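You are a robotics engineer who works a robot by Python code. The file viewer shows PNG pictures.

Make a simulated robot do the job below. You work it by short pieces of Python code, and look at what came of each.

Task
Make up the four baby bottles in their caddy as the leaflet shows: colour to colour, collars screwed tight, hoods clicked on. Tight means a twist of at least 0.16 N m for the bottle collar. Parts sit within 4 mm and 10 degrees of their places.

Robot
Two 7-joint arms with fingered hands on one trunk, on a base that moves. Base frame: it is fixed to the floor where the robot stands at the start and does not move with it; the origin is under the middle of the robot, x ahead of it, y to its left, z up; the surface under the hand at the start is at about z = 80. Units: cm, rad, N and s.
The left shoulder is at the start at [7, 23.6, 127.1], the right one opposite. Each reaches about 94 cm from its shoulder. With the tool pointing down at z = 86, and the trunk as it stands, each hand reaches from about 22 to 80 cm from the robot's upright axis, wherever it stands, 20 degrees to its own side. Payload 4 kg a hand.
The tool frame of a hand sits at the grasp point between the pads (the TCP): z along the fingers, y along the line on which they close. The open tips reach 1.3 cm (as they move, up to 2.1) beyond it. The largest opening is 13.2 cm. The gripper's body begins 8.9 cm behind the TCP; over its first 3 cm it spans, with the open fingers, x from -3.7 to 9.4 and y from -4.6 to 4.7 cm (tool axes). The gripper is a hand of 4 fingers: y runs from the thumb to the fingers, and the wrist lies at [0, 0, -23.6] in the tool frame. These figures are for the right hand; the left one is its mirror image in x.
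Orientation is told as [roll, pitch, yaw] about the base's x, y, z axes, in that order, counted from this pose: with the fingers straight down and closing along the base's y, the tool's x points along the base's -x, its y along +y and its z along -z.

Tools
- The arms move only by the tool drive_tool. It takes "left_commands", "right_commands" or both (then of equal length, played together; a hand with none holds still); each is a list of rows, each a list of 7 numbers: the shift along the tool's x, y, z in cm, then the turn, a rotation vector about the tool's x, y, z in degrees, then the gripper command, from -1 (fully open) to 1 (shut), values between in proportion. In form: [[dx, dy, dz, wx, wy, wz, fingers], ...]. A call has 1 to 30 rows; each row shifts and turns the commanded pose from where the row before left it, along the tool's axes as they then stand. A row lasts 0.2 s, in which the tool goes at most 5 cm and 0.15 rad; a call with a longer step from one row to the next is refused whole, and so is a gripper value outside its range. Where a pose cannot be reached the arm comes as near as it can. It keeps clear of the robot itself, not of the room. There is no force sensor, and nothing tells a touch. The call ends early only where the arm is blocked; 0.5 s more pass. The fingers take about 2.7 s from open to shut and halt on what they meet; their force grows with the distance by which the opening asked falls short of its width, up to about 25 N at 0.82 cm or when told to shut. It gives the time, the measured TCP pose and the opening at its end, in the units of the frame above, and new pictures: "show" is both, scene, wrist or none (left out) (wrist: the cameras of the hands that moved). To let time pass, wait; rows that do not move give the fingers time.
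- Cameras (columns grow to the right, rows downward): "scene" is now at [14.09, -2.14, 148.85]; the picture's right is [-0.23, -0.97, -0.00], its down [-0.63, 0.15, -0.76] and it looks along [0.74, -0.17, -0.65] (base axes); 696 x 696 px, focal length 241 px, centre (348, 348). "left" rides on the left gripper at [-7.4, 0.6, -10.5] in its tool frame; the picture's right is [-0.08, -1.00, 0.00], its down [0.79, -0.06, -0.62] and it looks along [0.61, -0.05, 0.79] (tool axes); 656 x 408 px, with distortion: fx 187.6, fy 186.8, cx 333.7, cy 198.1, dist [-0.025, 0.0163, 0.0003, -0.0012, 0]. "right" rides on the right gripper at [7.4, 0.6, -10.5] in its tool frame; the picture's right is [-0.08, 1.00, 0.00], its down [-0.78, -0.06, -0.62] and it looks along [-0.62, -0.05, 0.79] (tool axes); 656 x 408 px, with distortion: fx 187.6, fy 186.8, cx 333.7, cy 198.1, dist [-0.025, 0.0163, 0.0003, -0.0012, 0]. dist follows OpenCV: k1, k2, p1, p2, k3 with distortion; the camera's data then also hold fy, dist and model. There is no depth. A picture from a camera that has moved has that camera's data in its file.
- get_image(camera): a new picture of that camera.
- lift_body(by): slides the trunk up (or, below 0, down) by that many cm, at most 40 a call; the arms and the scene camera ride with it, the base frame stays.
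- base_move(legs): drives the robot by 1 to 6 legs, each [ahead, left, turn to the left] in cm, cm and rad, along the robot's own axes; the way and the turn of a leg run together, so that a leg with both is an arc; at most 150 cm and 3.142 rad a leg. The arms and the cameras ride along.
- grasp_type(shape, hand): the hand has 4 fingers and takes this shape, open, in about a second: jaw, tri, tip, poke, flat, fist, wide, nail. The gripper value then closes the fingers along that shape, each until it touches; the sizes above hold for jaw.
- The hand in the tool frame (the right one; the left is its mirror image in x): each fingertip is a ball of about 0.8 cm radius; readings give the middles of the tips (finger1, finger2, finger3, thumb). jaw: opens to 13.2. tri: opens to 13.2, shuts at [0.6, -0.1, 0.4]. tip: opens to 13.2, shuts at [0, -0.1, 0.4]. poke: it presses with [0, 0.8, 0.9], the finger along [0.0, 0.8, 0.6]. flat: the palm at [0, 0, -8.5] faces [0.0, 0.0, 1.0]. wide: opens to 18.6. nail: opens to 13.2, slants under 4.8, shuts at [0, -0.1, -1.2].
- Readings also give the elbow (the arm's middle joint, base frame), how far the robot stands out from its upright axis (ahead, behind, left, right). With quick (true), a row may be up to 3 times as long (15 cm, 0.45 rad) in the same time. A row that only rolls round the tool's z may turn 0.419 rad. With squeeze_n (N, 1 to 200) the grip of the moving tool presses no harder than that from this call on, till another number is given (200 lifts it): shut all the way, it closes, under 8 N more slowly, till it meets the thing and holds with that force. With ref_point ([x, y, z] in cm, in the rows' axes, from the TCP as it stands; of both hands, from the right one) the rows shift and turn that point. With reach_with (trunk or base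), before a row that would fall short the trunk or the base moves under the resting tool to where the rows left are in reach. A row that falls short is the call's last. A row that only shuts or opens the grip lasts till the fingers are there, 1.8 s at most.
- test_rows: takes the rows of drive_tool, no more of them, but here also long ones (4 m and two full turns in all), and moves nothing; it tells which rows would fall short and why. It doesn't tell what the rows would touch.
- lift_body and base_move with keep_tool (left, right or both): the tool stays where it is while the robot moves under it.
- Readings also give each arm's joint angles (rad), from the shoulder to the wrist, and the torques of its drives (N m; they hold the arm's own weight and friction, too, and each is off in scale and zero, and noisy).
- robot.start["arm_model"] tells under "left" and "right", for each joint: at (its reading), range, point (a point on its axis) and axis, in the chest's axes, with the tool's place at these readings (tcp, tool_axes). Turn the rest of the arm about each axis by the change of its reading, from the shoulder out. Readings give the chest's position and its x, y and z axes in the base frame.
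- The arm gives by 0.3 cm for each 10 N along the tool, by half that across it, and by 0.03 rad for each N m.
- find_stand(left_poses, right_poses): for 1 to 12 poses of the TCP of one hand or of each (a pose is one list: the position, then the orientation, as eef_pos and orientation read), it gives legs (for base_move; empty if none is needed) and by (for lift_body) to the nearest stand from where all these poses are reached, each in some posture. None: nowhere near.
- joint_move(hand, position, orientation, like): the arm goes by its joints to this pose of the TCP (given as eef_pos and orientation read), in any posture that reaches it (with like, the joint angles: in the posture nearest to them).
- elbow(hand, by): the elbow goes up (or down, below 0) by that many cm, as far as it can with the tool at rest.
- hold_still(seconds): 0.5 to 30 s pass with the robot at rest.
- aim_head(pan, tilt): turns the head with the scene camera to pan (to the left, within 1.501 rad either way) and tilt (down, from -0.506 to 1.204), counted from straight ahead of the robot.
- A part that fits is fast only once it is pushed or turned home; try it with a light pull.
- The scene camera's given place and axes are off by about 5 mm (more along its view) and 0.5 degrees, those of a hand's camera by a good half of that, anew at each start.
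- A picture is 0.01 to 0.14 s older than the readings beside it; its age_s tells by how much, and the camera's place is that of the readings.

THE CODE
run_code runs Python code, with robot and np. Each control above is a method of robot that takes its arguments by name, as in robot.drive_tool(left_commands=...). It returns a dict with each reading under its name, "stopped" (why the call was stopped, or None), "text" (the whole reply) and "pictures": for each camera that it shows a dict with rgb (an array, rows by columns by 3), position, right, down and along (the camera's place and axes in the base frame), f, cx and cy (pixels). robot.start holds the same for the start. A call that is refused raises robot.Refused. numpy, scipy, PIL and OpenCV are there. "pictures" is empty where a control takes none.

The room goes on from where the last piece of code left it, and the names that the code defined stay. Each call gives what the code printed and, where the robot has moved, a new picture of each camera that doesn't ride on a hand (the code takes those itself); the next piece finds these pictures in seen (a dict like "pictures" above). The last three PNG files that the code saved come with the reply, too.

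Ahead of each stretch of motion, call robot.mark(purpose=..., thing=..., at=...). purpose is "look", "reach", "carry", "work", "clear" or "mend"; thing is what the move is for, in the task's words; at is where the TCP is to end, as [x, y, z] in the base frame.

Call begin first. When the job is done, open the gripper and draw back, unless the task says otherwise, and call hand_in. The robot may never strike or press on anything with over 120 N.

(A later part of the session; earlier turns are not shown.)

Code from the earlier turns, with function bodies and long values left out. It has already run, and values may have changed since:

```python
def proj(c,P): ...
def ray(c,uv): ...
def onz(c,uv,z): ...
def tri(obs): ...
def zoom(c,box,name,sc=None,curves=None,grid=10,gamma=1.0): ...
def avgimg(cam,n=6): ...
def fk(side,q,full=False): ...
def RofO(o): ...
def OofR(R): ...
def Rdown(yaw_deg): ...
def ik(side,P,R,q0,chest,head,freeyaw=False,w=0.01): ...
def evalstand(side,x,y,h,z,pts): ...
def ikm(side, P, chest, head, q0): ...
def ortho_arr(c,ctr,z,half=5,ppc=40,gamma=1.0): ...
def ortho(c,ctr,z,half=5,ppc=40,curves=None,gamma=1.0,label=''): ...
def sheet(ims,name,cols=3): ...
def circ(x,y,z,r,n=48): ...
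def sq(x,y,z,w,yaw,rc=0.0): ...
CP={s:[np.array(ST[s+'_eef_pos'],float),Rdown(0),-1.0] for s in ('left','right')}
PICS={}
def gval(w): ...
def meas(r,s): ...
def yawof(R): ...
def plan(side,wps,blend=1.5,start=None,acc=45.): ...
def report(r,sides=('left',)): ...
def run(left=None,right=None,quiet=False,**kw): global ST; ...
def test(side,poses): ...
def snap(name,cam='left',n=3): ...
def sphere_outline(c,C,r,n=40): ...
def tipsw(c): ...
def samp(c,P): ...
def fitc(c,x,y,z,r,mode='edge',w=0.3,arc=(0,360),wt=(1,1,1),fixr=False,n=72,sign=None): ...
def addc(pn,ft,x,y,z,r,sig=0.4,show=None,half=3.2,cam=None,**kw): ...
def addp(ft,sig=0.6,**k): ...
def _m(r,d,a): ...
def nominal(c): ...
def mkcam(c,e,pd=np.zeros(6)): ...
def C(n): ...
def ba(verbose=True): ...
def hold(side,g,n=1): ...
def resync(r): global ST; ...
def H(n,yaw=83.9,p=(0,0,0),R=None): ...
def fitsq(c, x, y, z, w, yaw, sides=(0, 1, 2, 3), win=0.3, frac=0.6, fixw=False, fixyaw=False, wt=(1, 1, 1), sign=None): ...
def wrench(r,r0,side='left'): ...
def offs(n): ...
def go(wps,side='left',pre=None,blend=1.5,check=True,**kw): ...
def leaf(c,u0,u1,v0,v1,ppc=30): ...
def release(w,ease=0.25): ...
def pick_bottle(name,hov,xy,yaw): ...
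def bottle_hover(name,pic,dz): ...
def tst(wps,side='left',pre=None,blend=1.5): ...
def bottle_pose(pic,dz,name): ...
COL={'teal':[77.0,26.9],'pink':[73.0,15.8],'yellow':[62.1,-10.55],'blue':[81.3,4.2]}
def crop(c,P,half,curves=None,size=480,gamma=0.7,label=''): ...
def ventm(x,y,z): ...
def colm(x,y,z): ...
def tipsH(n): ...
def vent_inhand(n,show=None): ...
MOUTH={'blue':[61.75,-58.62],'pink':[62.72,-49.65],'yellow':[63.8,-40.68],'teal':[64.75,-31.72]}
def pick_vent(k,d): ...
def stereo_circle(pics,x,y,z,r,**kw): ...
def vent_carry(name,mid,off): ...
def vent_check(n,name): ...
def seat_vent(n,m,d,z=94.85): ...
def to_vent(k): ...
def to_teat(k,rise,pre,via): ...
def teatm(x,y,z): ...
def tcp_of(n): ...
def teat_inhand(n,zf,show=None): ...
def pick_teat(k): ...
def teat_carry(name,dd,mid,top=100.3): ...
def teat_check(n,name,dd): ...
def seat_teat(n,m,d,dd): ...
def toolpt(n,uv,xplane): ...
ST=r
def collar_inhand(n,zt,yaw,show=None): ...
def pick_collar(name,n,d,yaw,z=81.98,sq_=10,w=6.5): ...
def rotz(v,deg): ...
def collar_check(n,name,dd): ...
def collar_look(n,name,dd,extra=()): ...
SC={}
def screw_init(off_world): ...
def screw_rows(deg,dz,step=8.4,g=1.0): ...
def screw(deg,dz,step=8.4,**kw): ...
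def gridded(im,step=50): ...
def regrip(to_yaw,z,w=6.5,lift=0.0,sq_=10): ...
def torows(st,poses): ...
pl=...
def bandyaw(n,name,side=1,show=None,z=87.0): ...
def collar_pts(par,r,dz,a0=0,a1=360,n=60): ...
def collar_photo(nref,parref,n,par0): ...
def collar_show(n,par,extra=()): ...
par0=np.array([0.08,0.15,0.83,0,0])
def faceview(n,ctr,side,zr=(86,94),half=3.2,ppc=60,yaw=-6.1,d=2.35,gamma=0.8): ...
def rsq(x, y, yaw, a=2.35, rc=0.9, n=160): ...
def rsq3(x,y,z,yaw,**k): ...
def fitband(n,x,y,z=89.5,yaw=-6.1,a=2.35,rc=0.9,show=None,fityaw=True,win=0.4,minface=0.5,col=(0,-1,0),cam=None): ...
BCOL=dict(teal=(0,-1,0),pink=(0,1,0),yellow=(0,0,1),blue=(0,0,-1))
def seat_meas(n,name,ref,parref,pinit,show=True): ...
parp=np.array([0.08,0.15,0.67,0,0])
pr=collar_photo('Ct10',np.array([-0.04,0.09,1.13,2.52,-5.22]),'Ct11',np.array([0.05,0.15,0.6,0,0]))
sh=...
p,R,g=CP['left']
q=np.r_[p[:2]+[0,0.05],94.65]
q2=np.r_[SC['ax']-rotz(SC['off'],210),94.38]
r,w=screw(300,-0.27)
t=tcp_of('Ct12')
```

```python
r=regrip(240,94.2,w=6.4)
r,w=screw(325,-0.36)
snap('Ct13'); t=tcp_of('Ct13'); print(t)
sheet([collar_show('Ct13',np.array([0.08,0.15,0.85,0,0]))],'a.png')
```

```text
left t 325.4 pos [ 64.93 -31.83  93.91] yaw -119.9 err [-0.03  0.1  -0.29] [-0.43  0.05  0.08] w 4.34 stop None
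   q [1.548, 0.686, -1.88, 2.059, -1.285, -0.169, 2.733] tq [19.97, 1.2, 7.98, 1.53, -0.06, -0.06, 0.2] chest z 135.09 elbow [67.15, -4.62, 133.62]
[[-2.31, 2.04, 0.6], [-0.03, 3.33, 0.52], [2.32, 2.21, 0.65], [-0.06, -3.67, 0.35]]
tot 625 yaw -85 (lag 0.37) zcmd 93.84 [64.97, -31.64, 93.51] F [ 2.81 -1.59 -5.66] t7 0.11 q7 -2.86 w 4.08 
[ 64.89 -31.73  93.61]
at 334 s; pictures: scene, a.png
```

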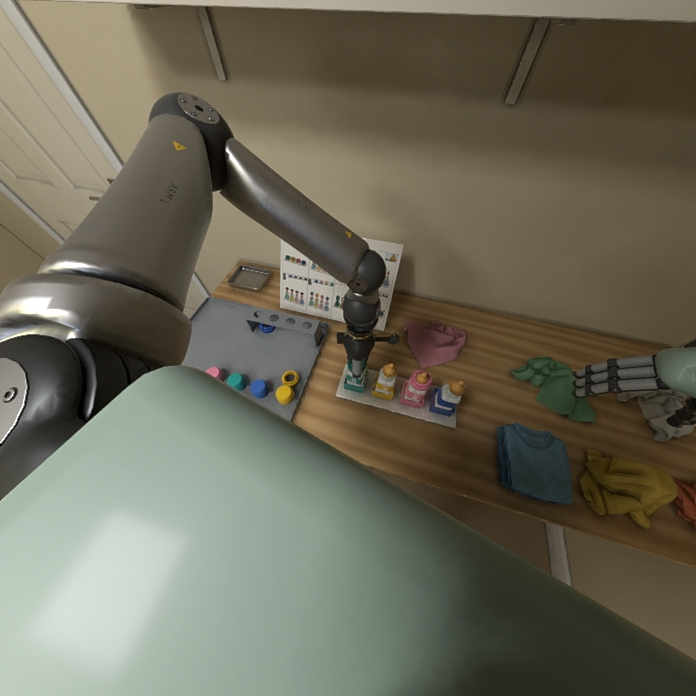

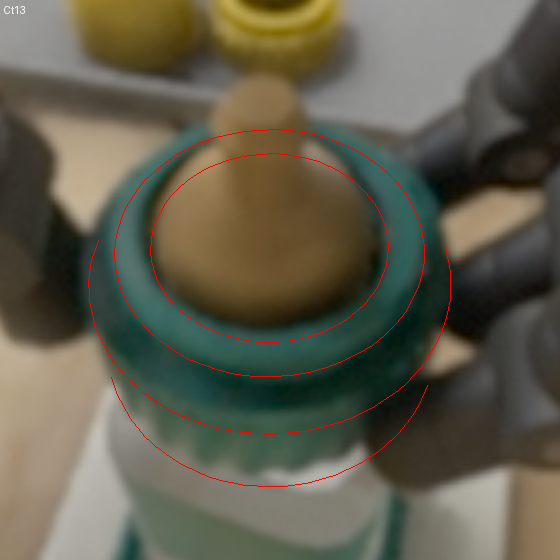

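```python
def tighten(first=75,base=0.17,target=0.33,maxdeg=215):
    done=0; step=first
    while True:
        r,w=screw(step,-0.0008*step); done+=step; T=base-r['left_joint torques'][6]
        if T>=target-0.03 or r['stopped']: return T
        step=int(np.clip((target+0.02-T)/0.005,12,55))
        if done+step>maxdeg: return T
r=regrip(140,94.0,w=6.4)
T=tighten(); print('torque',T, ST['left_fingertips'])
snap('Ct14'); sh=[]; v,e=fitband('Ct14',*MOUTH['teal'],yaw=-14,col=BCOL['teal'],show=sh); print(v,e); bandyaw('Ct14','teal',0,sh); sheet(sh,'a.png')
```

```text
left t 340.2 pos [ 64.72 -31.75  93.73] yaw -219.9 err [ 0.01  0.1  -0.27] [-0.26  0.22  0.15] w 4.41 stop None
   q [1.569, 0.681, -1.906, 2.07, -1.269, -0.161, 1.002] tq [19.87, 1.22, 8.11, 0.76, -0.13, -0.14, 0.18] chest z 134.91 elbow [67.45, -4.69, 133.96]
[[-2.3, 2.11, 0.58], [0.04, 3.29, 0.48], [2.3, 2.47, 0.47], [-0.03, -3.64, 0.39]]
tot 700 yaw 65 (lag 0.09) zcmd 93.94 [64.54, -31.52, 93.61] F [-1.11 -1.31 -1.53] t7 0.09 q7 -0.30 w 4.21 
tot 754 yaw 11 (lag 0.63) zcmd 93.90 [64.66, -31.58, 93.73] F [ 2.69 -0.49 -0.56] t7 -0.09 q7 -1.21 w 4.19 
tot 772 yaw -7 (lag 1.10) zcmd 93.88 [64.79, -31.49, 93.55] F [ 2.51 -2.39 -2.77] t7 -0.45 q7 -1.52 w 4.19 
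torque 0.62 [[-2.32, 2.42, 0.59], [0.01, 3.14, 0.49], [2.26, 1.82, 0.47], [0.01, -3.48, 0.34]]
[ 65.06 -31.66 -15.7 ] 0.02252499547792336
Ct14 teal edges (offset, yaw rel caddy, strength): [(np.float64(-1.65), np.float64(4.25), np.float64(1.15)), (np.float64(-0.52), np.float64(-9.5), np.float64(1.56)), (np.float64(0.68), np.float64(-9.0), np.float64(1.72)), (np.float64(1.15), np.float64(-1.0), np.float64(2.46))]
at 346 s; pictures: scene, a.png
```

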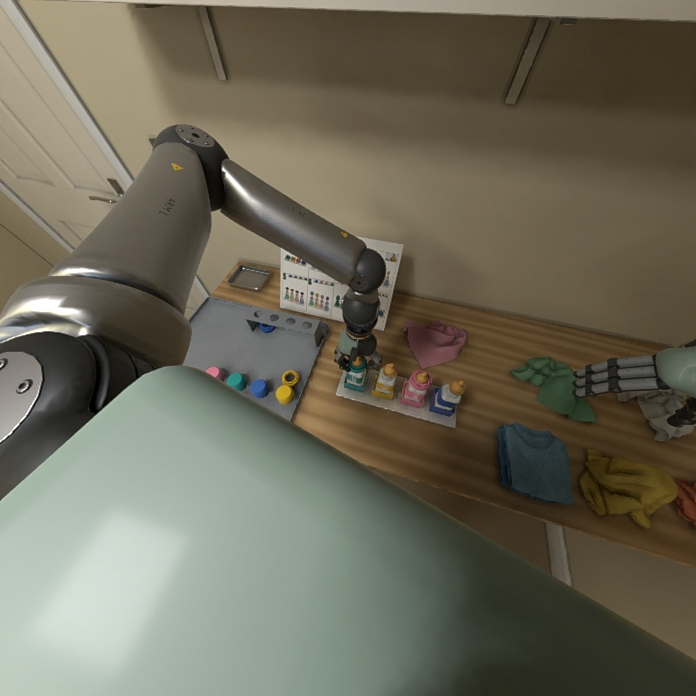

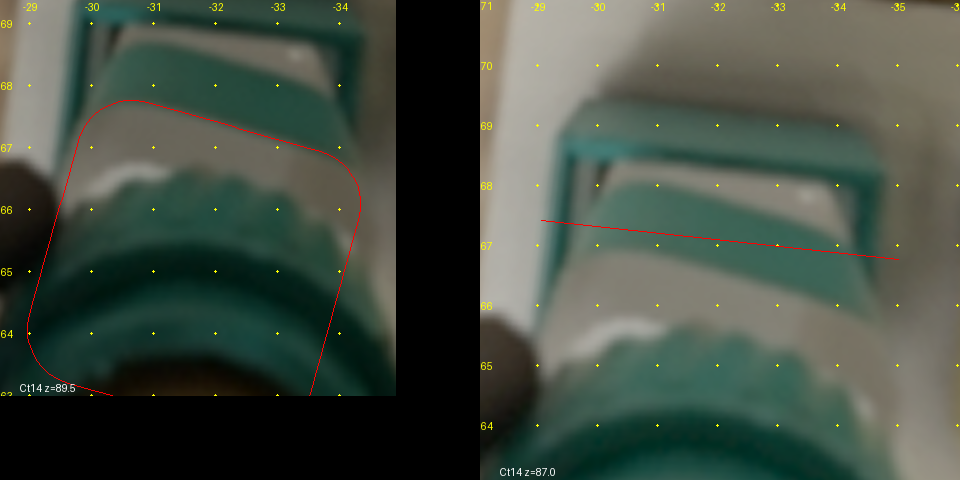

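```python
r,w=screw(-14.5,0.05,step=4.9)
snap('Ct15'); snap('S22','scene'); snap('R27','right'); sh=[]; v,e=fitband('Ct15',*MOUTH['teal'],col=BCOL['teal'],show=sh); print(v,e); bandyaw('Ct15','teal',0,sh)
sh.append(ortho(C('R27'),(61,-58),80.9,11,22,curves=[pl],gamma=0.7))
sh.append(ortho(C('S22'),(63,-45),80.9,22,11,curves=[pl],gamma=0.7))
sheet(sh,'a.png',2)
```

```text
tot 757 yaw 8 (lag 0.35) zcmd 93.93 [64.81, -31.5, 93.56] F [-0.05 -0.14  0.27] t7 0.19 q7 -1.28 w 4.14 
[ 65.14 -31.59  -5.87] 0.021075189384402955
Ct15 teal edges (offset, yaw rel caddy, strength): [(np.float64(-1.55), np.float64(14.0), np.float64(1.2)), (np.float64(-0.42), np.float64(0.0), np.float64(1.55)), (np.float64(0.75), np.float64(-1.25), np.float64(1.65)), (np.float64(1.23), np.float64(-1.25), np.float64(2.39))]
at 347 s; pictures: scene, a.png
```

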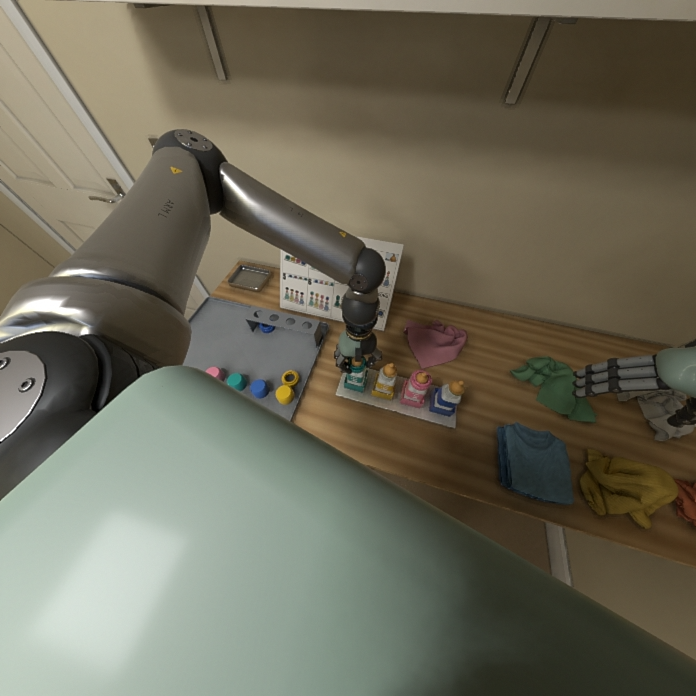

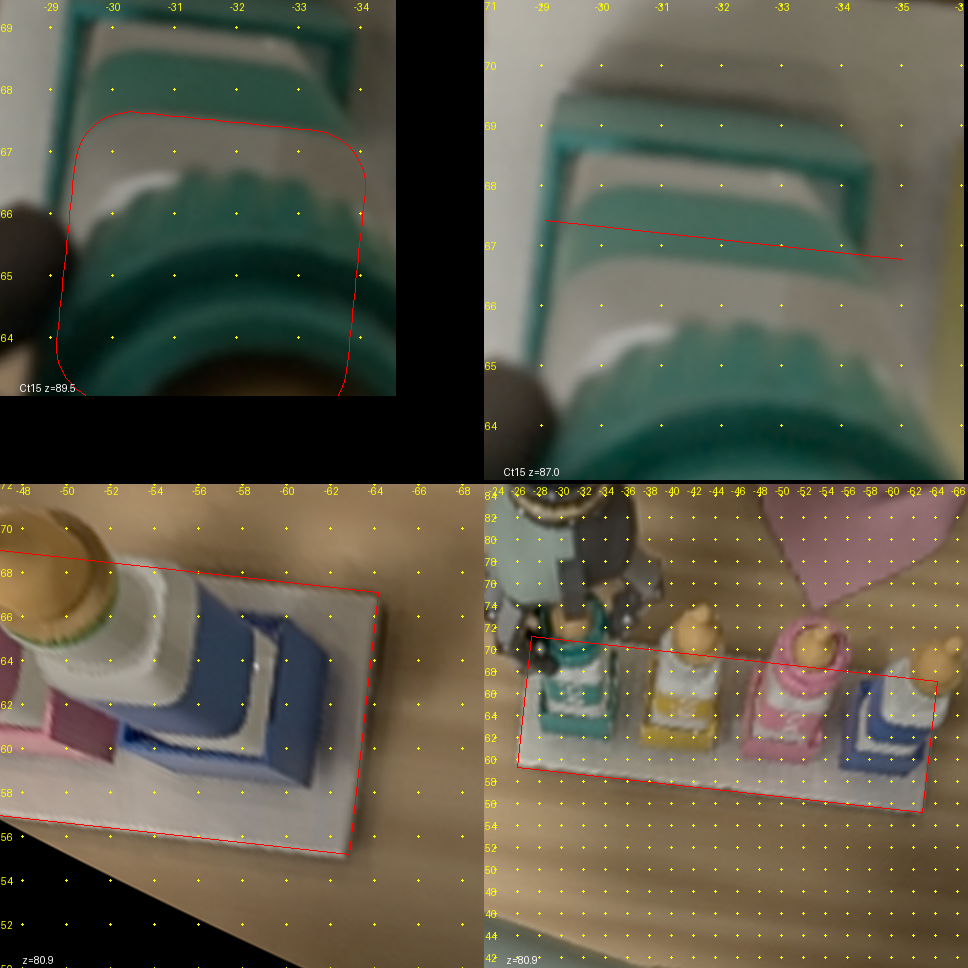

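```python
cands=[]
for n,c in PICS.items():
    if c.get('cam')=='left':
        try:
            cc=C(n); uv=proj(cc,np.array([[62.1,-10.6,82.]]))[0]; D=np.linalg.norm(cc['position']-[62.1,-10.6,82])
            if 30<uv[0]<626 and 30<uv[1]<378 and (np.array([62.1,-10.6,82])-cc['position'])@cc['along']>0: cands.append((round(D,1),n,np.round(cc['position'],0)))
        except Exception as e: pass
cands.sort(key=lambda x:x[0]); print(cands[:10])
cv=[circ(62.1,-10.6,80.4,2.68),circ(62.1,-10.6,82.89,2.2),circ(56.3,-10.6,84.7,2.2),circ(56.3,-10.6,80.4,2.55),np.array([[56,-15.3+0.64,81.6],[68,-15.3-0.64,81.6]])]
sheet([ortho(C(n),(60.5,-11.5),81.6,7.5,33,curves=cv,gamma=0.6,label=n) for _,n,_ in cands[:6]],'a.png')
p0=CP['left'][0].copy(); yc=np.array(COL['yellow'])
for yw in (-30,-36,-42,-48):
    wps=[dict(p=[p0[0],p0[1],99.8],v=14),dict(p=[65.5,-21,98.5],yaw=-10,v=20),dict(p=[yc[0]+0.5,yc[1]-1,90.5],yaw=yw,v=20),dict(p=[yc[0],yc[1],86.5],yaw=yw,v=12),dict(p=[yc[0],yc[1],82.1],v=5)]
    print(yw,tst(wps,blend=1.0))
```

```text
[(np.float64(12.6), 'T4g', array([ 62., -11.,  95.])), (np.float64(13.9), 'T3g', array([62., -5., 95.])), (np.float64(15.7), 'T4u', array([ 62., -11.,  98.])), (np.float64(16.0), 'T4h', array([ 61., -11.,  98.])), (np.float64(16.6), 'T3h', array([62., -5., 98.])), (np.float64(16.6), 'T3u', array([62., -5., 98.])), (np.float64(17.2), 'T2g', array([63.,  1., 95.])), (np.float64(19.4), 'T2h', array([63.,  1., 98.])), (np.float64(19.5), 'T2u', array([63.,  1., 98.])), (np.float64(23.2), 'L2', array([53.,  1., 99.]))]
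-30 every row is in reach
-36 every row is in reach
-42 every row is in reach
-48 every row is in reach
at 347 s; pictures: scene, a.png
```

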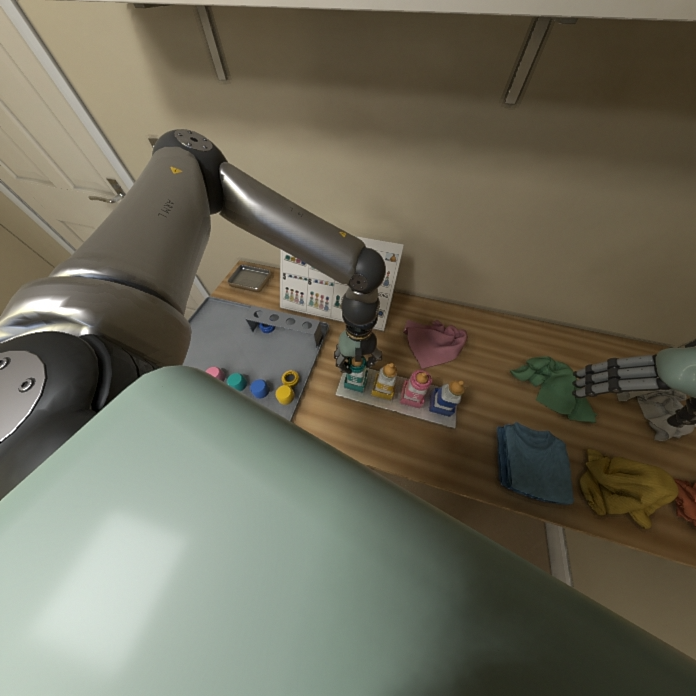

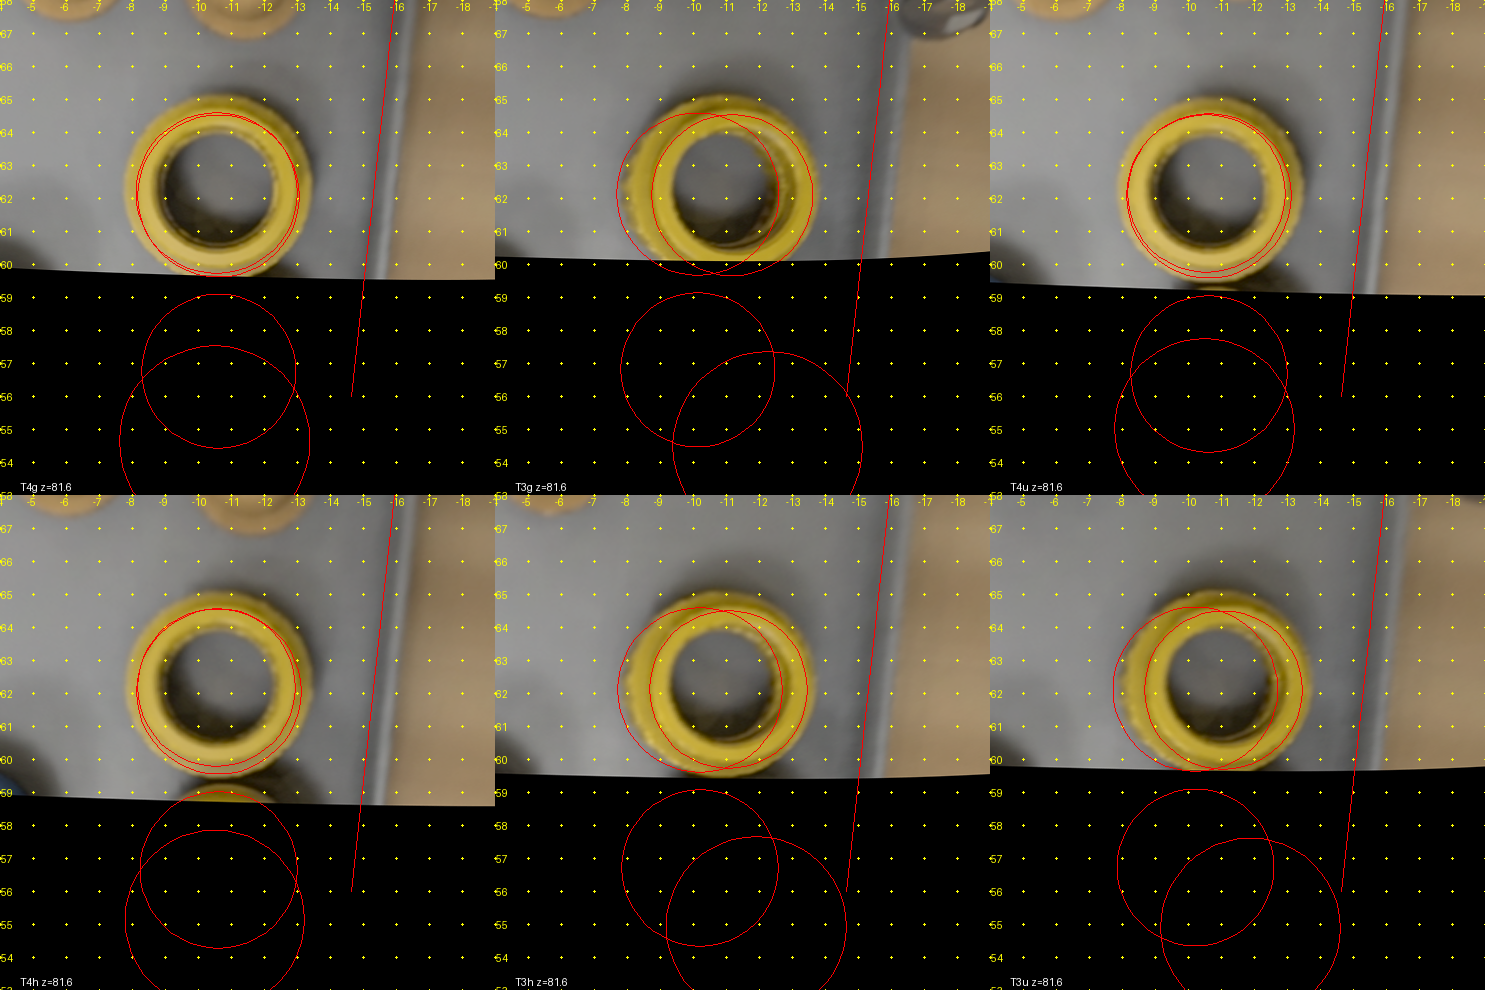

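```python
yc=np.array([62.3,-10.63]); yw=-36
robot.mark(purpose='clear',thing='teal collar',at=[p0[0],p0[1],99.8])
r=run(left=release(6.4,0.05),quiet=True)
robot.mark(purpose='reach',thing='yellow collar',at=[yc[0],yc[1],82.1])
wps=[dict(p=[p0[0],p0[1],100.0],v=14),dict(p=[65.5,-21,98.5],yaw=-10,v=20),dict(p=[yc[0]+0.5,yc[1]-1,90.5],yaw=yw,v=20),dict(p=[yc[0],yc[1],86.5],yaw=yw,v=12)]
r=go(wps,blend=1.0)
snap('Cy'); sh=[]
d=addc('Cy',None,yc[0],yc[1],82.89,1.68,cam=C('Cy'),sign=(1,0,1),w=0.5,show=sh,half=4.5)
print(offs('Cy'))
R=CP['left'][1]; tips=np.array(r['left_fingertips']); W=np.array([d[0],d[1],82.05])+tips@R.T
sh.append(ortho(C('Cy'),(61,-11.5),81.55,7.5,36,curves=[circ(w[0],w[1],81.55,0.95) for w in W],gamma=0.6))
sheet(sh,'a.png')
```

```text
left t 351.8 pos [ 62.17 -10.73  86.09] yaw -35.6 err [-0.13 -0.1  -0.41] [-0.47  0.13  0.36] w 6.46 stop None
   q [1.503, 1.285, -2.164, 2.154, -0.998, -0.358, -2.663] tq [11.93, 1.64, 6.87, 2.05, -0.1, -0.15, 0.19] chest z 134.96 elbow [55.72, 12.94, 132.49]
Cy None [ 62.34 -10.76  82.89   1.67] 0.032
[-0.21 -0.14 -0.38]
at 352 s; pictures: scene, a.png
```

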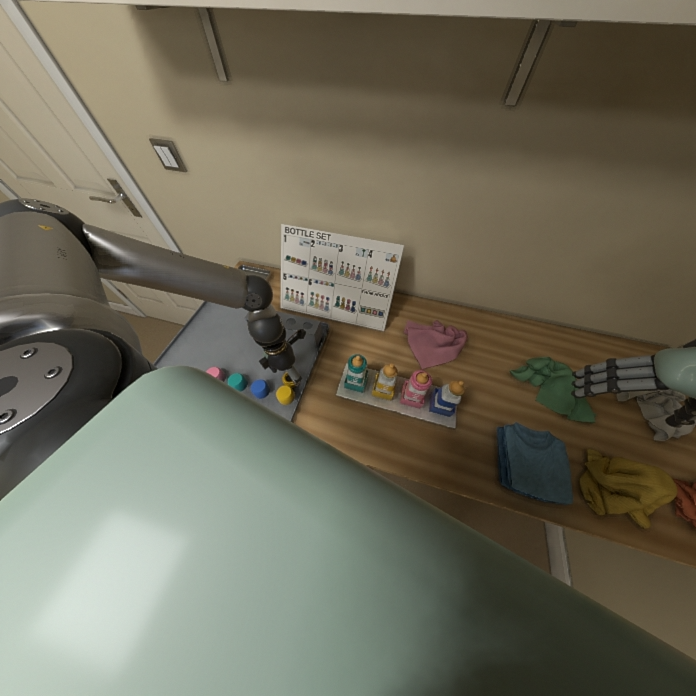

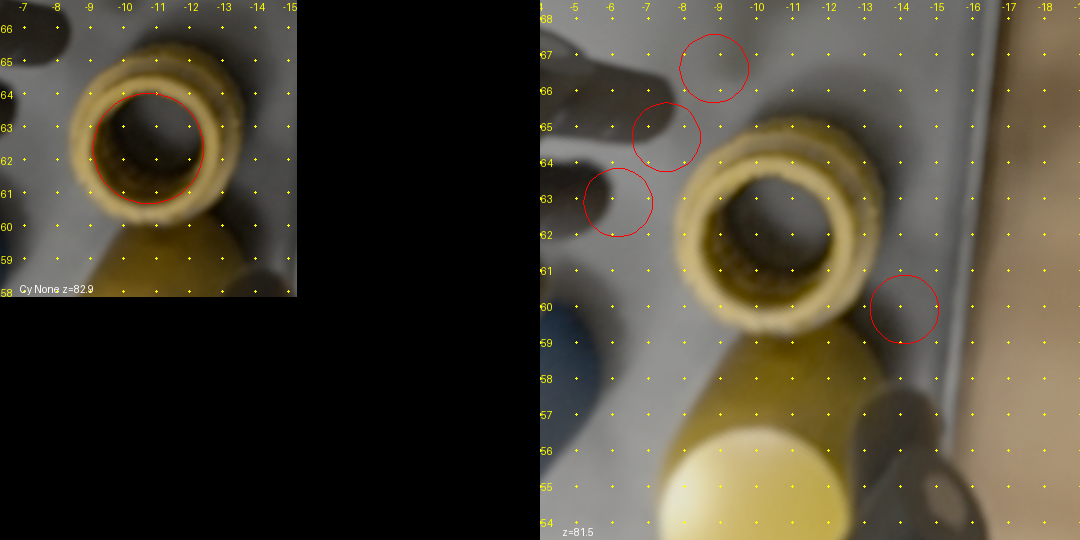

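```python
d2=d.copy(); d2[:2]+=rotz([0.15,0],54)
dy=pick_collar('yellow','Cy',d2,yw,z=82.1,w=6.4)
print(ST['left_eef_pos'])
zt=dy[2]
sheet([collar_show(n,np.array([0.08,0.15,zt,0,0])) for n in ('Cyg','Cyu')],'b.png')
```

```text
grasp [ 62.64 -10.49  82.42]
left t 354.8 pos [ 62.46 -10.46  81.98] yaw -35.6 err [-0.18  0.03 -0.44] [-0.47  0.13  0.36] w 4.39 stop None
   q [1.4, 1.223, -2.182, 2.047, -0.871, -0.377, -2.728] tq [12.41, 3.36, 6.32, 2.63, 0.13, -0.14, 0.14] chest z 134.96 elbow [56.94, 11.9, 130.91]
[[-2.29, 2.05, 0.57], [0.0, 3.46, 0.46], [2.19, 2.17, 0.54], [0.04, -3.7, 0.35]] [-1.73  1.82  0.94 -0.78 -0.59 -0.04]
collar in hand [-0.19 -0.15  0.85  1.75] 0.03032584911391134
left t 355.9 pos [ 62.42 -10.36  85.54] yaw -35.6 err [-0.22  0.13 -0.38] [-0.55  0.12  0.36] w 4.15 stop None
   q [1.471, 1.286, -2.143, 2.131, -0.984, -0.358, -2.688] tq [12.28, 1.92, 6.93, 2.26, -0.06, -0.09, 0.22] chest z 134.96 elbow [55.61, 12.99, 132.11]
[[-2.35, 2.18, 0.57], [0.05, 3.25, 0.52], [2.27, 2.01, 0.56], [-0.03, -3.44, 0.35]]
collar in hand [-0.17 -0.05  0.85  1.76] 0.010718785150361398
[62.42, -10.36, 85.54]
at 356 s; pictures: scene, a.png, b.png
```

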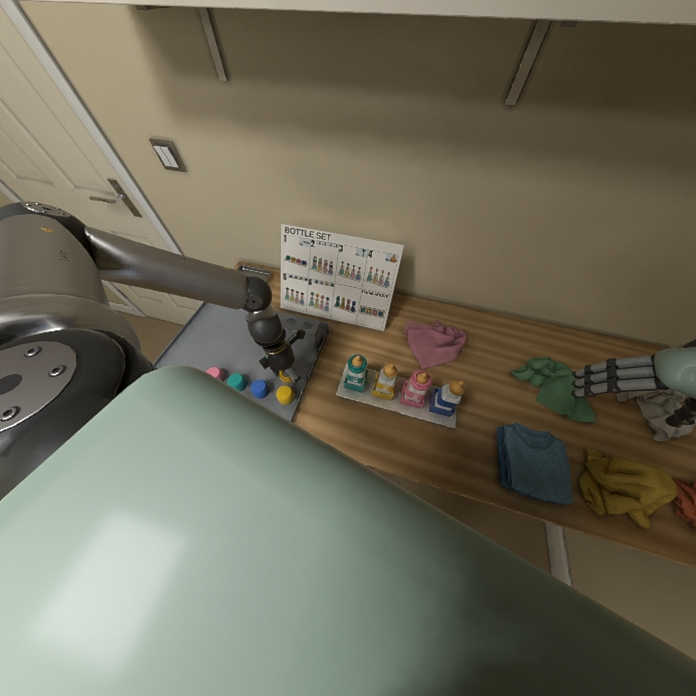

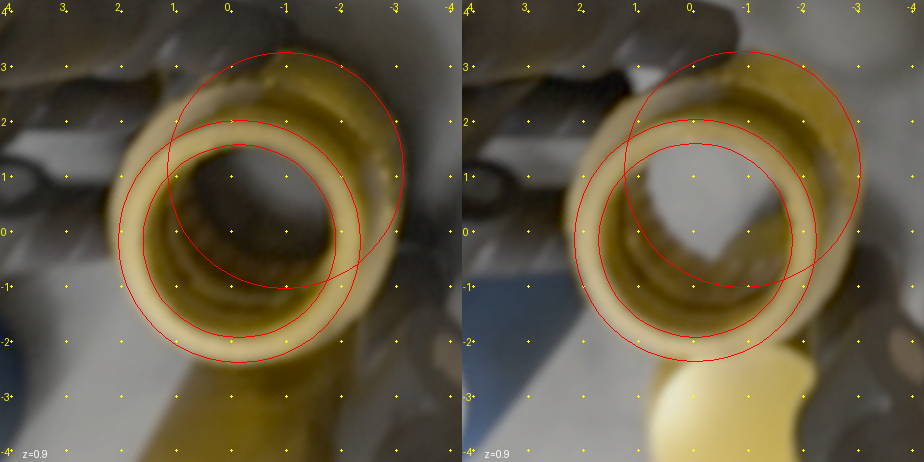

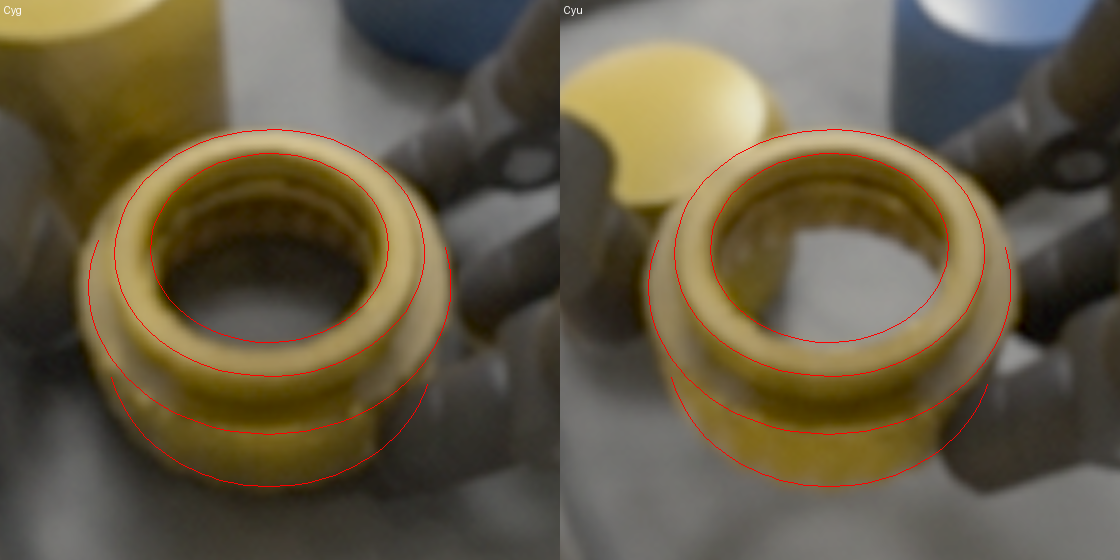

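```python
def seat_meas(n,name,ref,parref,pinit=None,show=True):
    snap(n); t=tcp_of(n); yw=yawof(PICS[n]['tR']); par=collar_photo(ref,parref,n,np.array(pinit,float)) if pinit is not None else parref
    bc=collar_pts(par,0,-2.48,0,1,1)[0]; b=t[:2]+rotz(bc[:2],yw-180); sh=[]
    v,e=fitband(n,*MOUTH[name],z=89.05,col=BCOL[name],show=sh)
    print('tcp',t,'par',par,'\nbottom centre',b,'z %.2f'%(t[2]+bc[2]),'band',v,'%.3f'%e,'band-bottom',v[:2]-b)
    sh.append(ortho(C(n),v[:2],97.3,2.5,80,curves=[circ(v[0],v[1],97.3,0.5),np.array([[b[0],b[1],97.3]])],gamma=0.45,label=n))
    sh.append(collar_show(n,par).resize((400,400)))
    sheet(sh,'a.png'); return par,b,v
pary=np.array([0.10,0.13,0.85,0,0]); Y0=-45
tg=np.array(MOUTH['yellow'])-rotz(pary[:2],Y0-180)-np.array([-0.05,0.08])
wps=[dict(p=[63.5,-12.5,92],v=18),dict(p=[66,-22,100.3],yaw=-40,v=22),dict(p=[64.7,-32,101.5],v=22),dict(p=[tg[0],tg[1],101.3],yaw=Y0,v=16),dict(p=[tg[0],tg[1],98.5],v=7),dict(p=[tg[0],tg[1],96.05],v=5)]
print(tst(wps,blend=0.7))
robot.mark(purpose='carry',thing='yellow collar',at=[tg[0],tg[1],95.0])
r=go(wps,blend=0.7)
par,b,v=seat_meas('Cy1','yellow','Cyu',pary)
```

```text
every row is in reach
left t 360.0 pos [ 63.92 -40.75  95.8 ] yaw -44.7 err [-0.01  0.01 -0.25] [-0.36 -0.12  0.25] w 4.12 stop None
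   q [1.705, 0.391, -1.988, 1.951, -1.18, -0.023, -2.061] tq [21.85, 1.65, 8.12, -0.06, 0.01, -0.22, 0.2] chest z 134.77 elbow [68.34, -14.23, 138.03]
tcp [ 63.89 -40.77  95.77] par [0.1  0.13 0.85 0.   0.  ] 
bottom centre [ 63.73 -40.79] z 94.14 band [ 63.97 -40.85  -6.43] 0.020 band-bottom [ 0.23 -0.06]
at 360 s; pictures: scene, a.png
```

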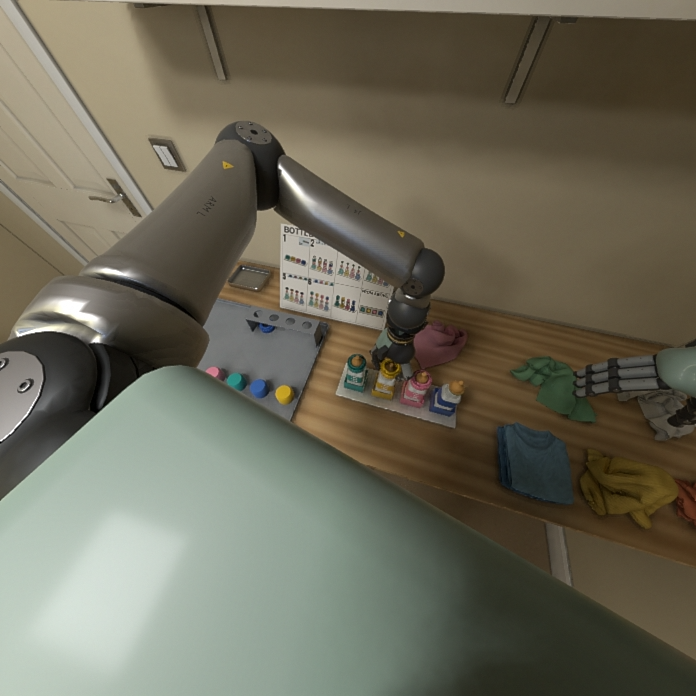

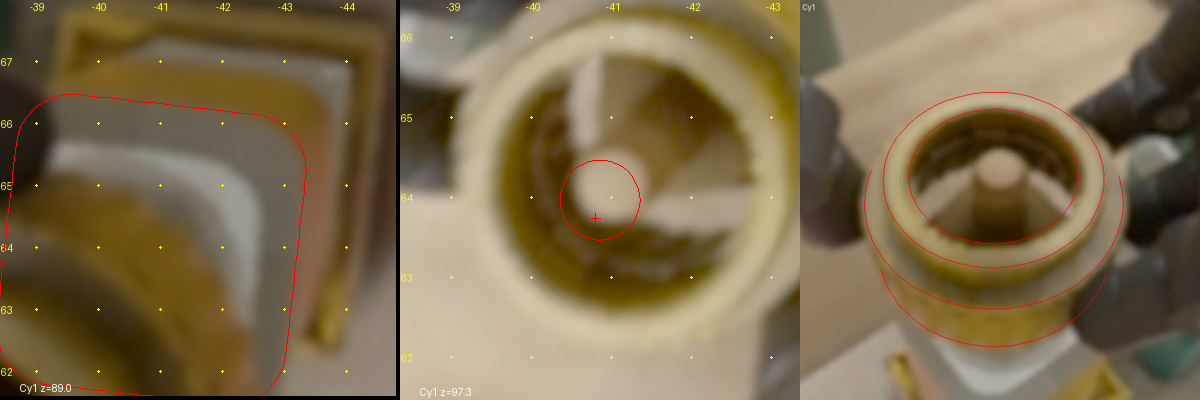

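```python
sh=[]
for n,ctr in [('Ct11',(64.76,-31.65)),('Ct12',None),('Ct15',None),('pk4',None)]:
    t=tcp_of(n); yw=yawof(PICS[n]['tR']); c=C(n)
    zt={'Ct11':95.21,'Ct12':94.9,'Ct15':94.55,'pk4':94.55}[n]
    d,e=fitc(c,*(t[:2]+rotz([0.1,0.15],yw-180)),zt,2.2,w=0.3,arc=(yw+60,yw+300))
    d1,e1=fitc(c,d[0],d[1],zt,1.69,w=0.3,arc=(yw-110,yw+110),fixr=True)
    nm='pink' if n[0]=='p' else 'teal'
    v,e2=fitband(n,*MOUTH[nm],z=89.05,col=BCOL[nm],yaw=-6.1 if n!='Ct12' else -14)
    print(n,'yaw %.0f'%yw,'outer',d,'inner',d1[:2],'band',v)
    sh.append(ortho(c,d1[:2],97.3,2.0,100,curves=[circ(d1[0],d1[1],97.3,0.5),circ(*d1),circ(*d)],gamma=0.6,label=n))
sheet(sh,'a.png',4)
```

```text
Ct11 yaw -150 outer [ 64.46 -31.8   95.21   2.52] inner [ 64.75 -31.57] band [ 64.81 -31.62  -9.16]
Ct12 yaw -90 outer [ 64.87 -31.79  94.9    2.35] inner [ 64.71 -31.64] band [ 64.78 -31.6  -14.34]
Ct15 yaw 8 outer [ 64.94 -31.66  94.55   2.24] inner [ 65.11 -31.65] band [ 65.   -31.61  -5.43]
pk4 yaw 90 outer [ 62.78 -49.06  94.55   2.57] inner [ 62.82 -49.35] band [ 62.72 -49.5   -5.95]
at 360 s; pictures: a.png
```

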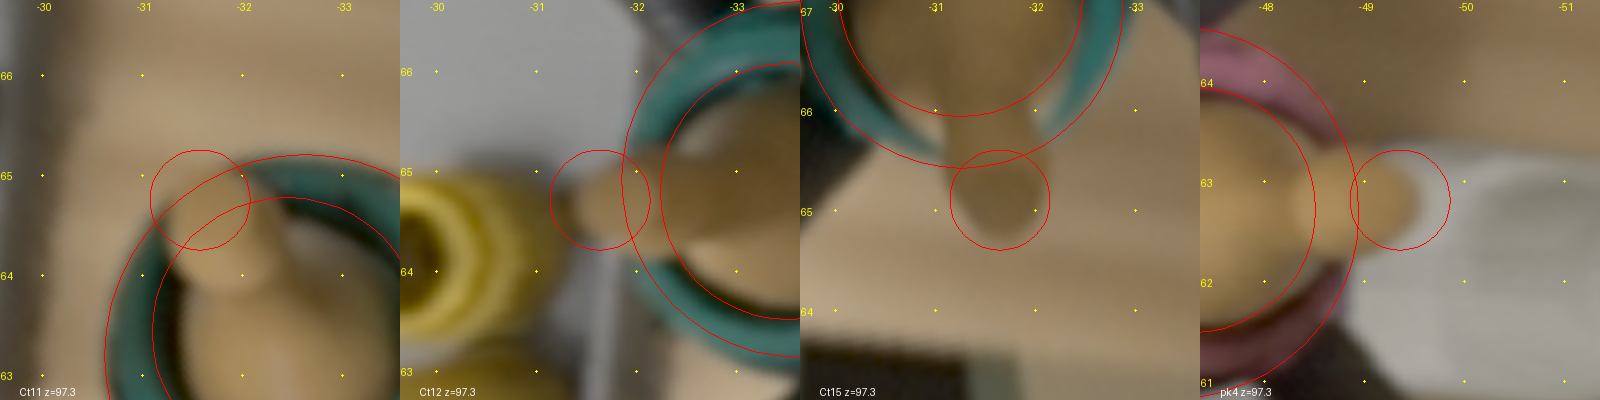

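```python
r0=ST; p=CP['left'][0].copy(); tg=p[:2]+[0.24,-0.05]
r=go([dict(p=[tg[0],tg[1],95.95],v=1.5),dict(p=[tg[0],tg[1],94.95],v=1.8)],blend=0); w=wrench(r,r0); print(w)
snap('Cy2'); pr=collar_photo('Cy1',pary,'Cy2',pary); t=tcp_of('Cy2'); print(pr,t,'top',t[2]+pr[2])
sh=[collar_show('Cy2',pr)]
r=run(left=release(6.3,0.05),quiet=True)
snap('Cy3'); pr=collar_photo('Cy1',pary,'Cy3',np.array([0.1,0.13,0.5,0,0])); t=tcp_of('Cy3'); print(pr,t,'top',t[2]+pr[2], 'centre',t[:2]+rotz(pr[:2],Y0-180),'offs',offs('Cy3'))
sh.append(collar_show('Cy3',pr)); sheet(sh,'a.png')
```

```text
left t 361.1 pos [ 64.14 -40.76  94.97] yaw -44.7 err [-0.03  0.05  0.02] [-0.32 -0.    0.25] w 4.12 stop None
   q [1.689, 0.389, -1.997, 1.929, -1.169, -0.031, -2.08] tq [18.8, 0.8, 6.5, -0.43, 0.16, -0.25, 0.15] chest z 134.84 elbow [68.64, -14.52, 136.95]
[ 0.52 -1.81 -7.79  0.35  0.1  -0.05]
[ 0.02  0.12  0.91  0.43 -4.74] [ 64.19 -40.79  94.98] top 95.88350746431111
[ 0.29  0.09  0.51 -0.43 -1.99] [ 64.04 -40.73  94.69] top 95.19469590821508 centre [ 63.78 -40.58] offs [-0.13  0.08 -0.31]
at 363 s; pictures: scene, a.png
```

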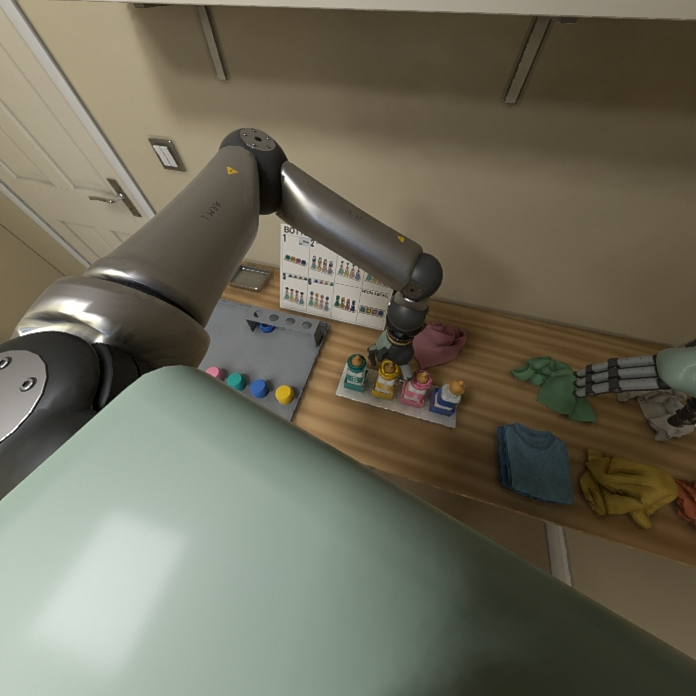

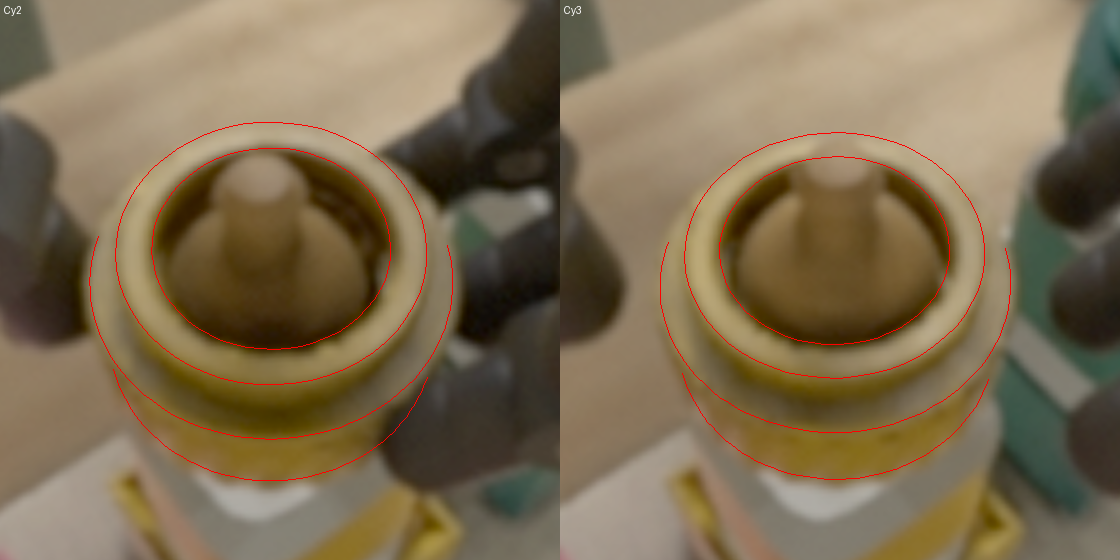

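```python
def windup(to_yaw,z,w=6.3,lift=0.0,sq_=10,pre=(),press=0.0):
    R=CP['left'][1]; y0=SC['yaw']; rows=list(pre)
    P2=np.r_[SC['ax'],z+lift]; rows.append((P2,R,gval(w)))
    n=int(np.ceil(abs(to_yaw-y0)/22))+1
    wts=np.ones(n); wts[0]=wts[-1]=0.5; s=np.cumsum(wts)/wts.sum()
    rows+=[(P2,Rdown(y0+(to_yaw-y0)*k),gval(w)) for k in s]
    P3=np.r_[SC['ax']-rotz(SC['off'],to_yaw),z]; R3=Rdown(to_yaw)
    rows+=[(P3,R3,gval(w)),(P3,R3,1.0),(P3,R3,1.0),(P3,R3,1.0)]
    SC['yaw']=to_yaw; SC['z']=z
    r=run(left=rows,squeeze_n=sq_); print(r['left_fingertips']); SC['ref']=r; return r
def regrip2(to_yaw,z,w=6.3,lift=0.8):
    p,R,g=CP['left']; P=p+[0,0,0.1]
    return windup(to_yaw,z,w,lift,pre=[(P,R,1.0),(P,R,gval(w))])
def screw_press(deg,dz,press=0.28):
    a=screw_rows(16,-press,step=8); SC['tot']+=16
    rows=a+screw_rows(deg-16,dz); r=run(left=rows,quiet=True); SC['tot']+=deg-16; w=wrench(r,SC['ref'])
    print('tot',SC['tot'],'yaw',SC['yaw'],'zcmd %.2f'%SC['z'],r['left_eef_pos'],'F',w[:3],'t7',r['left_joint torques'][6],'q7',r['left_joint angles'][6],r['left_width'],r['stopped'] or ''); return r,w
robot.mark(purpose='work',thing='yellow collar',at=[63.85,-40.7,94.0])
SC.update(yaw=float(Y0),off=rotz([0.08,0.15],-180),ax=np.array([63.87,-40.69]),z=94.65,tot=0)
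r=windup(235,94.65,lift=0.45)
r,w=screw_press(320,-0.27)
snap('Cy4'); t=tcp_of('Cy4'); print(t)
sheet([collar_show('Cy4',np.array([0.08,0.15,0.85,0,0]))],'a.png')
```

```text
left t 368.0 pos [ 63.92 -40.81  94.33] yaw -124.7 err [-0.03  0.03 -0.32] [-0.27 -0.09  0.27] w 4.42 stop None
   q [1.597, 0.412, -1.892, 1.916, -1.265, -0.086, 2.787] tq [21.69, 1.77, 8.63, 0.48, -0.07, -0.02, 0.14] chest z 134.64 elbow [68.57, -14.05, 134.64]
[[-2.27, 1.98, 0.62], [0.03, 3.36, 0.61], [2.38, 2.55, 0.44], [-0.07, -3.69, 0.31]]
tot 320 yaw -85 zcmd 94.10 [64.09, -40.78, 93.96] F [ 3.23 -1.36 -9.21] t7 0.13 q7 -2.69 4.12 
[ 64.03 -40.83  93.97]
at 377 s; pictures: scene, a.png
```

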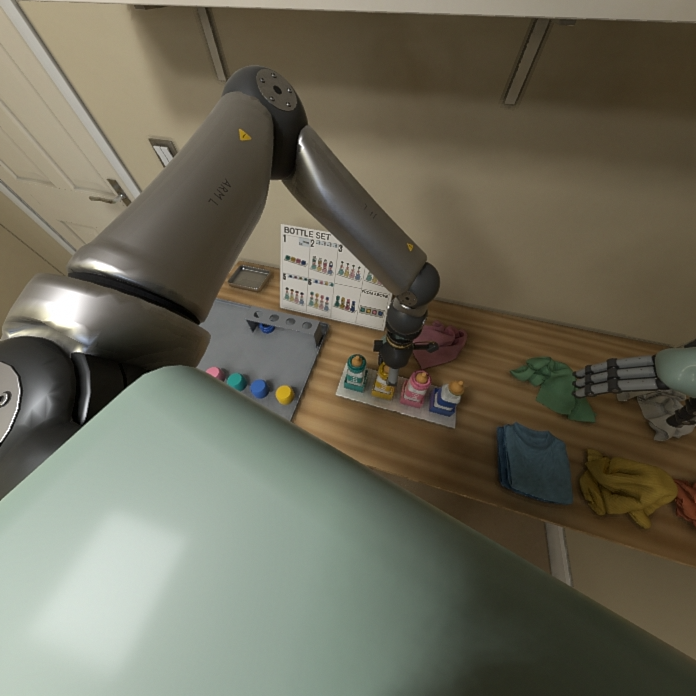

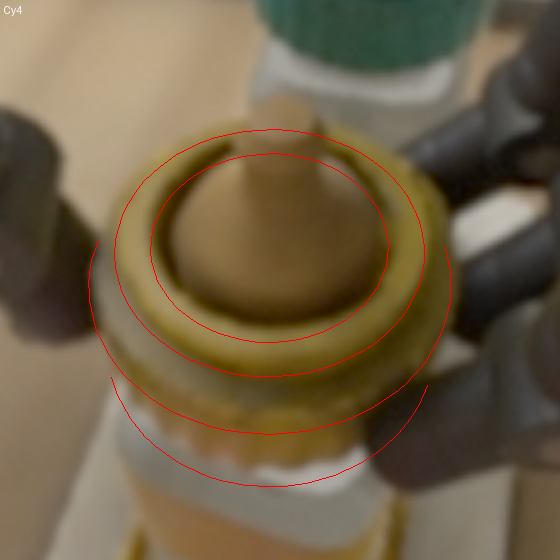

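```python
r=regrip2(235,94.3,lift=0.7)
r,w=screw(325,-0.36)
snap('Cy5'); t=tcp_of('Cy5'); print(t)
sheet([collar_show('Cy5',np.array([0.08,0.15,0.85,0,0])),collar_show('Ct13',np.array([0.08,0.15,0.85,0,0]))],'a.png')
```

```text
left t 383.8 pos [ 64.03 -40.61  94.05] yaw -125.0 err [ 0.08  0.23 -0.25] [-0.14  0.1  -0.02] w 4.4 stop None
   q [1.564, 0.414, -1.866, 1.901, -1.288, -0.103, 2.766] tq [21.29, 1.61, 8.52, 1.0, -0.11, -0.04, 0.21] chest z 134.77 elbow [68.42, -13.77, 133.91]
[[-2.35, 1.9, 0.59], [0.02, 3.19, 0.6], [2.31, 2.35, 0.51], [-0.02, -3.81, 0.45]]
tot 645 yaw -90 (lag -0.01) zcmd 93.94 [64.1, -40.7, 93.66] F [ 3.36 -0.58 -8.85] t7 0.17 q7 -2.77 w 4.17 
[ 63.97 -40.79  93.72]
at 392 s; pictures: scene, a.png
```

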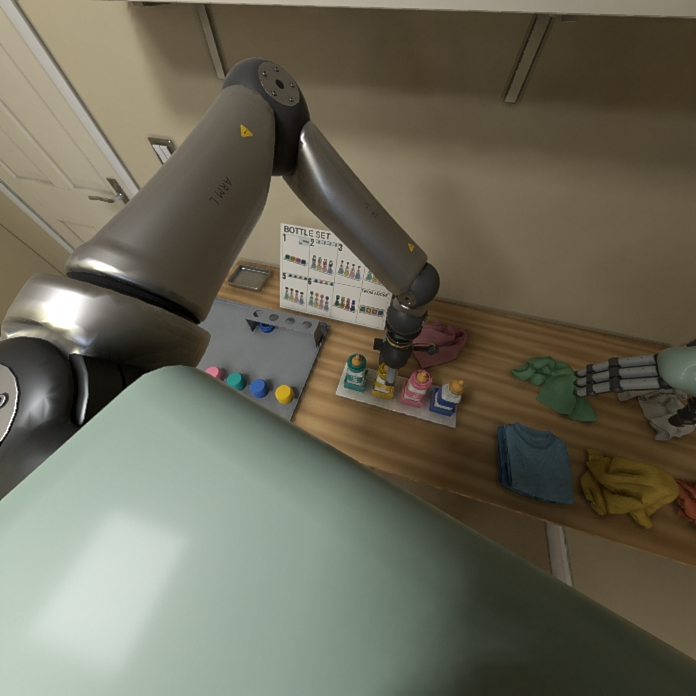

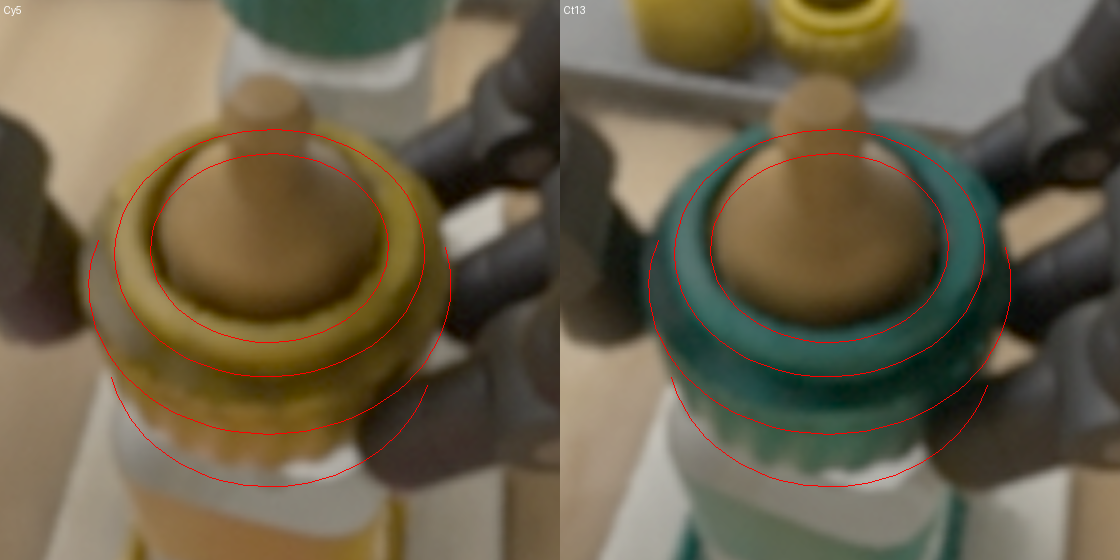

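```python
def tighten(first=80,base=0.17,target=0.30,maxdeg=150):
    done=0; step=first
    while True:
        r,w=screw(step,-0.0008*step); done+=step; T=base-r['left_joint torques'][6]
        if T>=target-0.02 or r['stopped']: return T
        step=int(np.clip((target+0.03-T)/0.012,8,25))
        if done+step>maxdeg: return T
r=regrip2(52,94.08,lift=0.8)
T=tighten(maxdeg=150); print('torque',T, ST['left_fingertips'])
snap('Cy6'); sh=[]; v,e=fitband('Cy6',*MOUTH['yellow'],z=89.05,yaw=-14,col=BCOL['yellow'],show=sh); print(v,e); sheet(sh,'a.png')
```

```text
left t 397.6 pos [ 63.77 -40.4   93.71] yaw 52.2 err [-0.03  0.13 -0.37] [-0.21  0.02  0.2 ] w 4.29 stop None
   q [1.662, 0.386, -2.009, 1.929, -1.159, -0.065, -0.386] tq [21.1, 0.88, 8.07, 0.14, -0.08, -0.12, 0.16] chest z 134.86 elbow [68.28, -14.7, 136.73]
[[-2.32, 2.02, 0.64], [0.0, 3.1, 0.58], [2.35, 2.08, 0.63], [0.02, -3.7, 0.43]]
tot 725 yaw -28 (lag 0.73) zcmd 94.02 [64.02, -40.29, 93.57] F [-0.2  -0.21  0.32] t7 -0.12 q7 -1.72 w 4.1 
torque 0.29000000000000004 [[-2.27, 2.14, 0.45], [0.06, 2.97, 0.49], [2.29, 2.07, 0.58], [-0.04, -3.46, 0.44]]
[ 63.83 -40.58 -16.14] 0.014025667302821869
at 400 s; pictures: scene, a.png
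```

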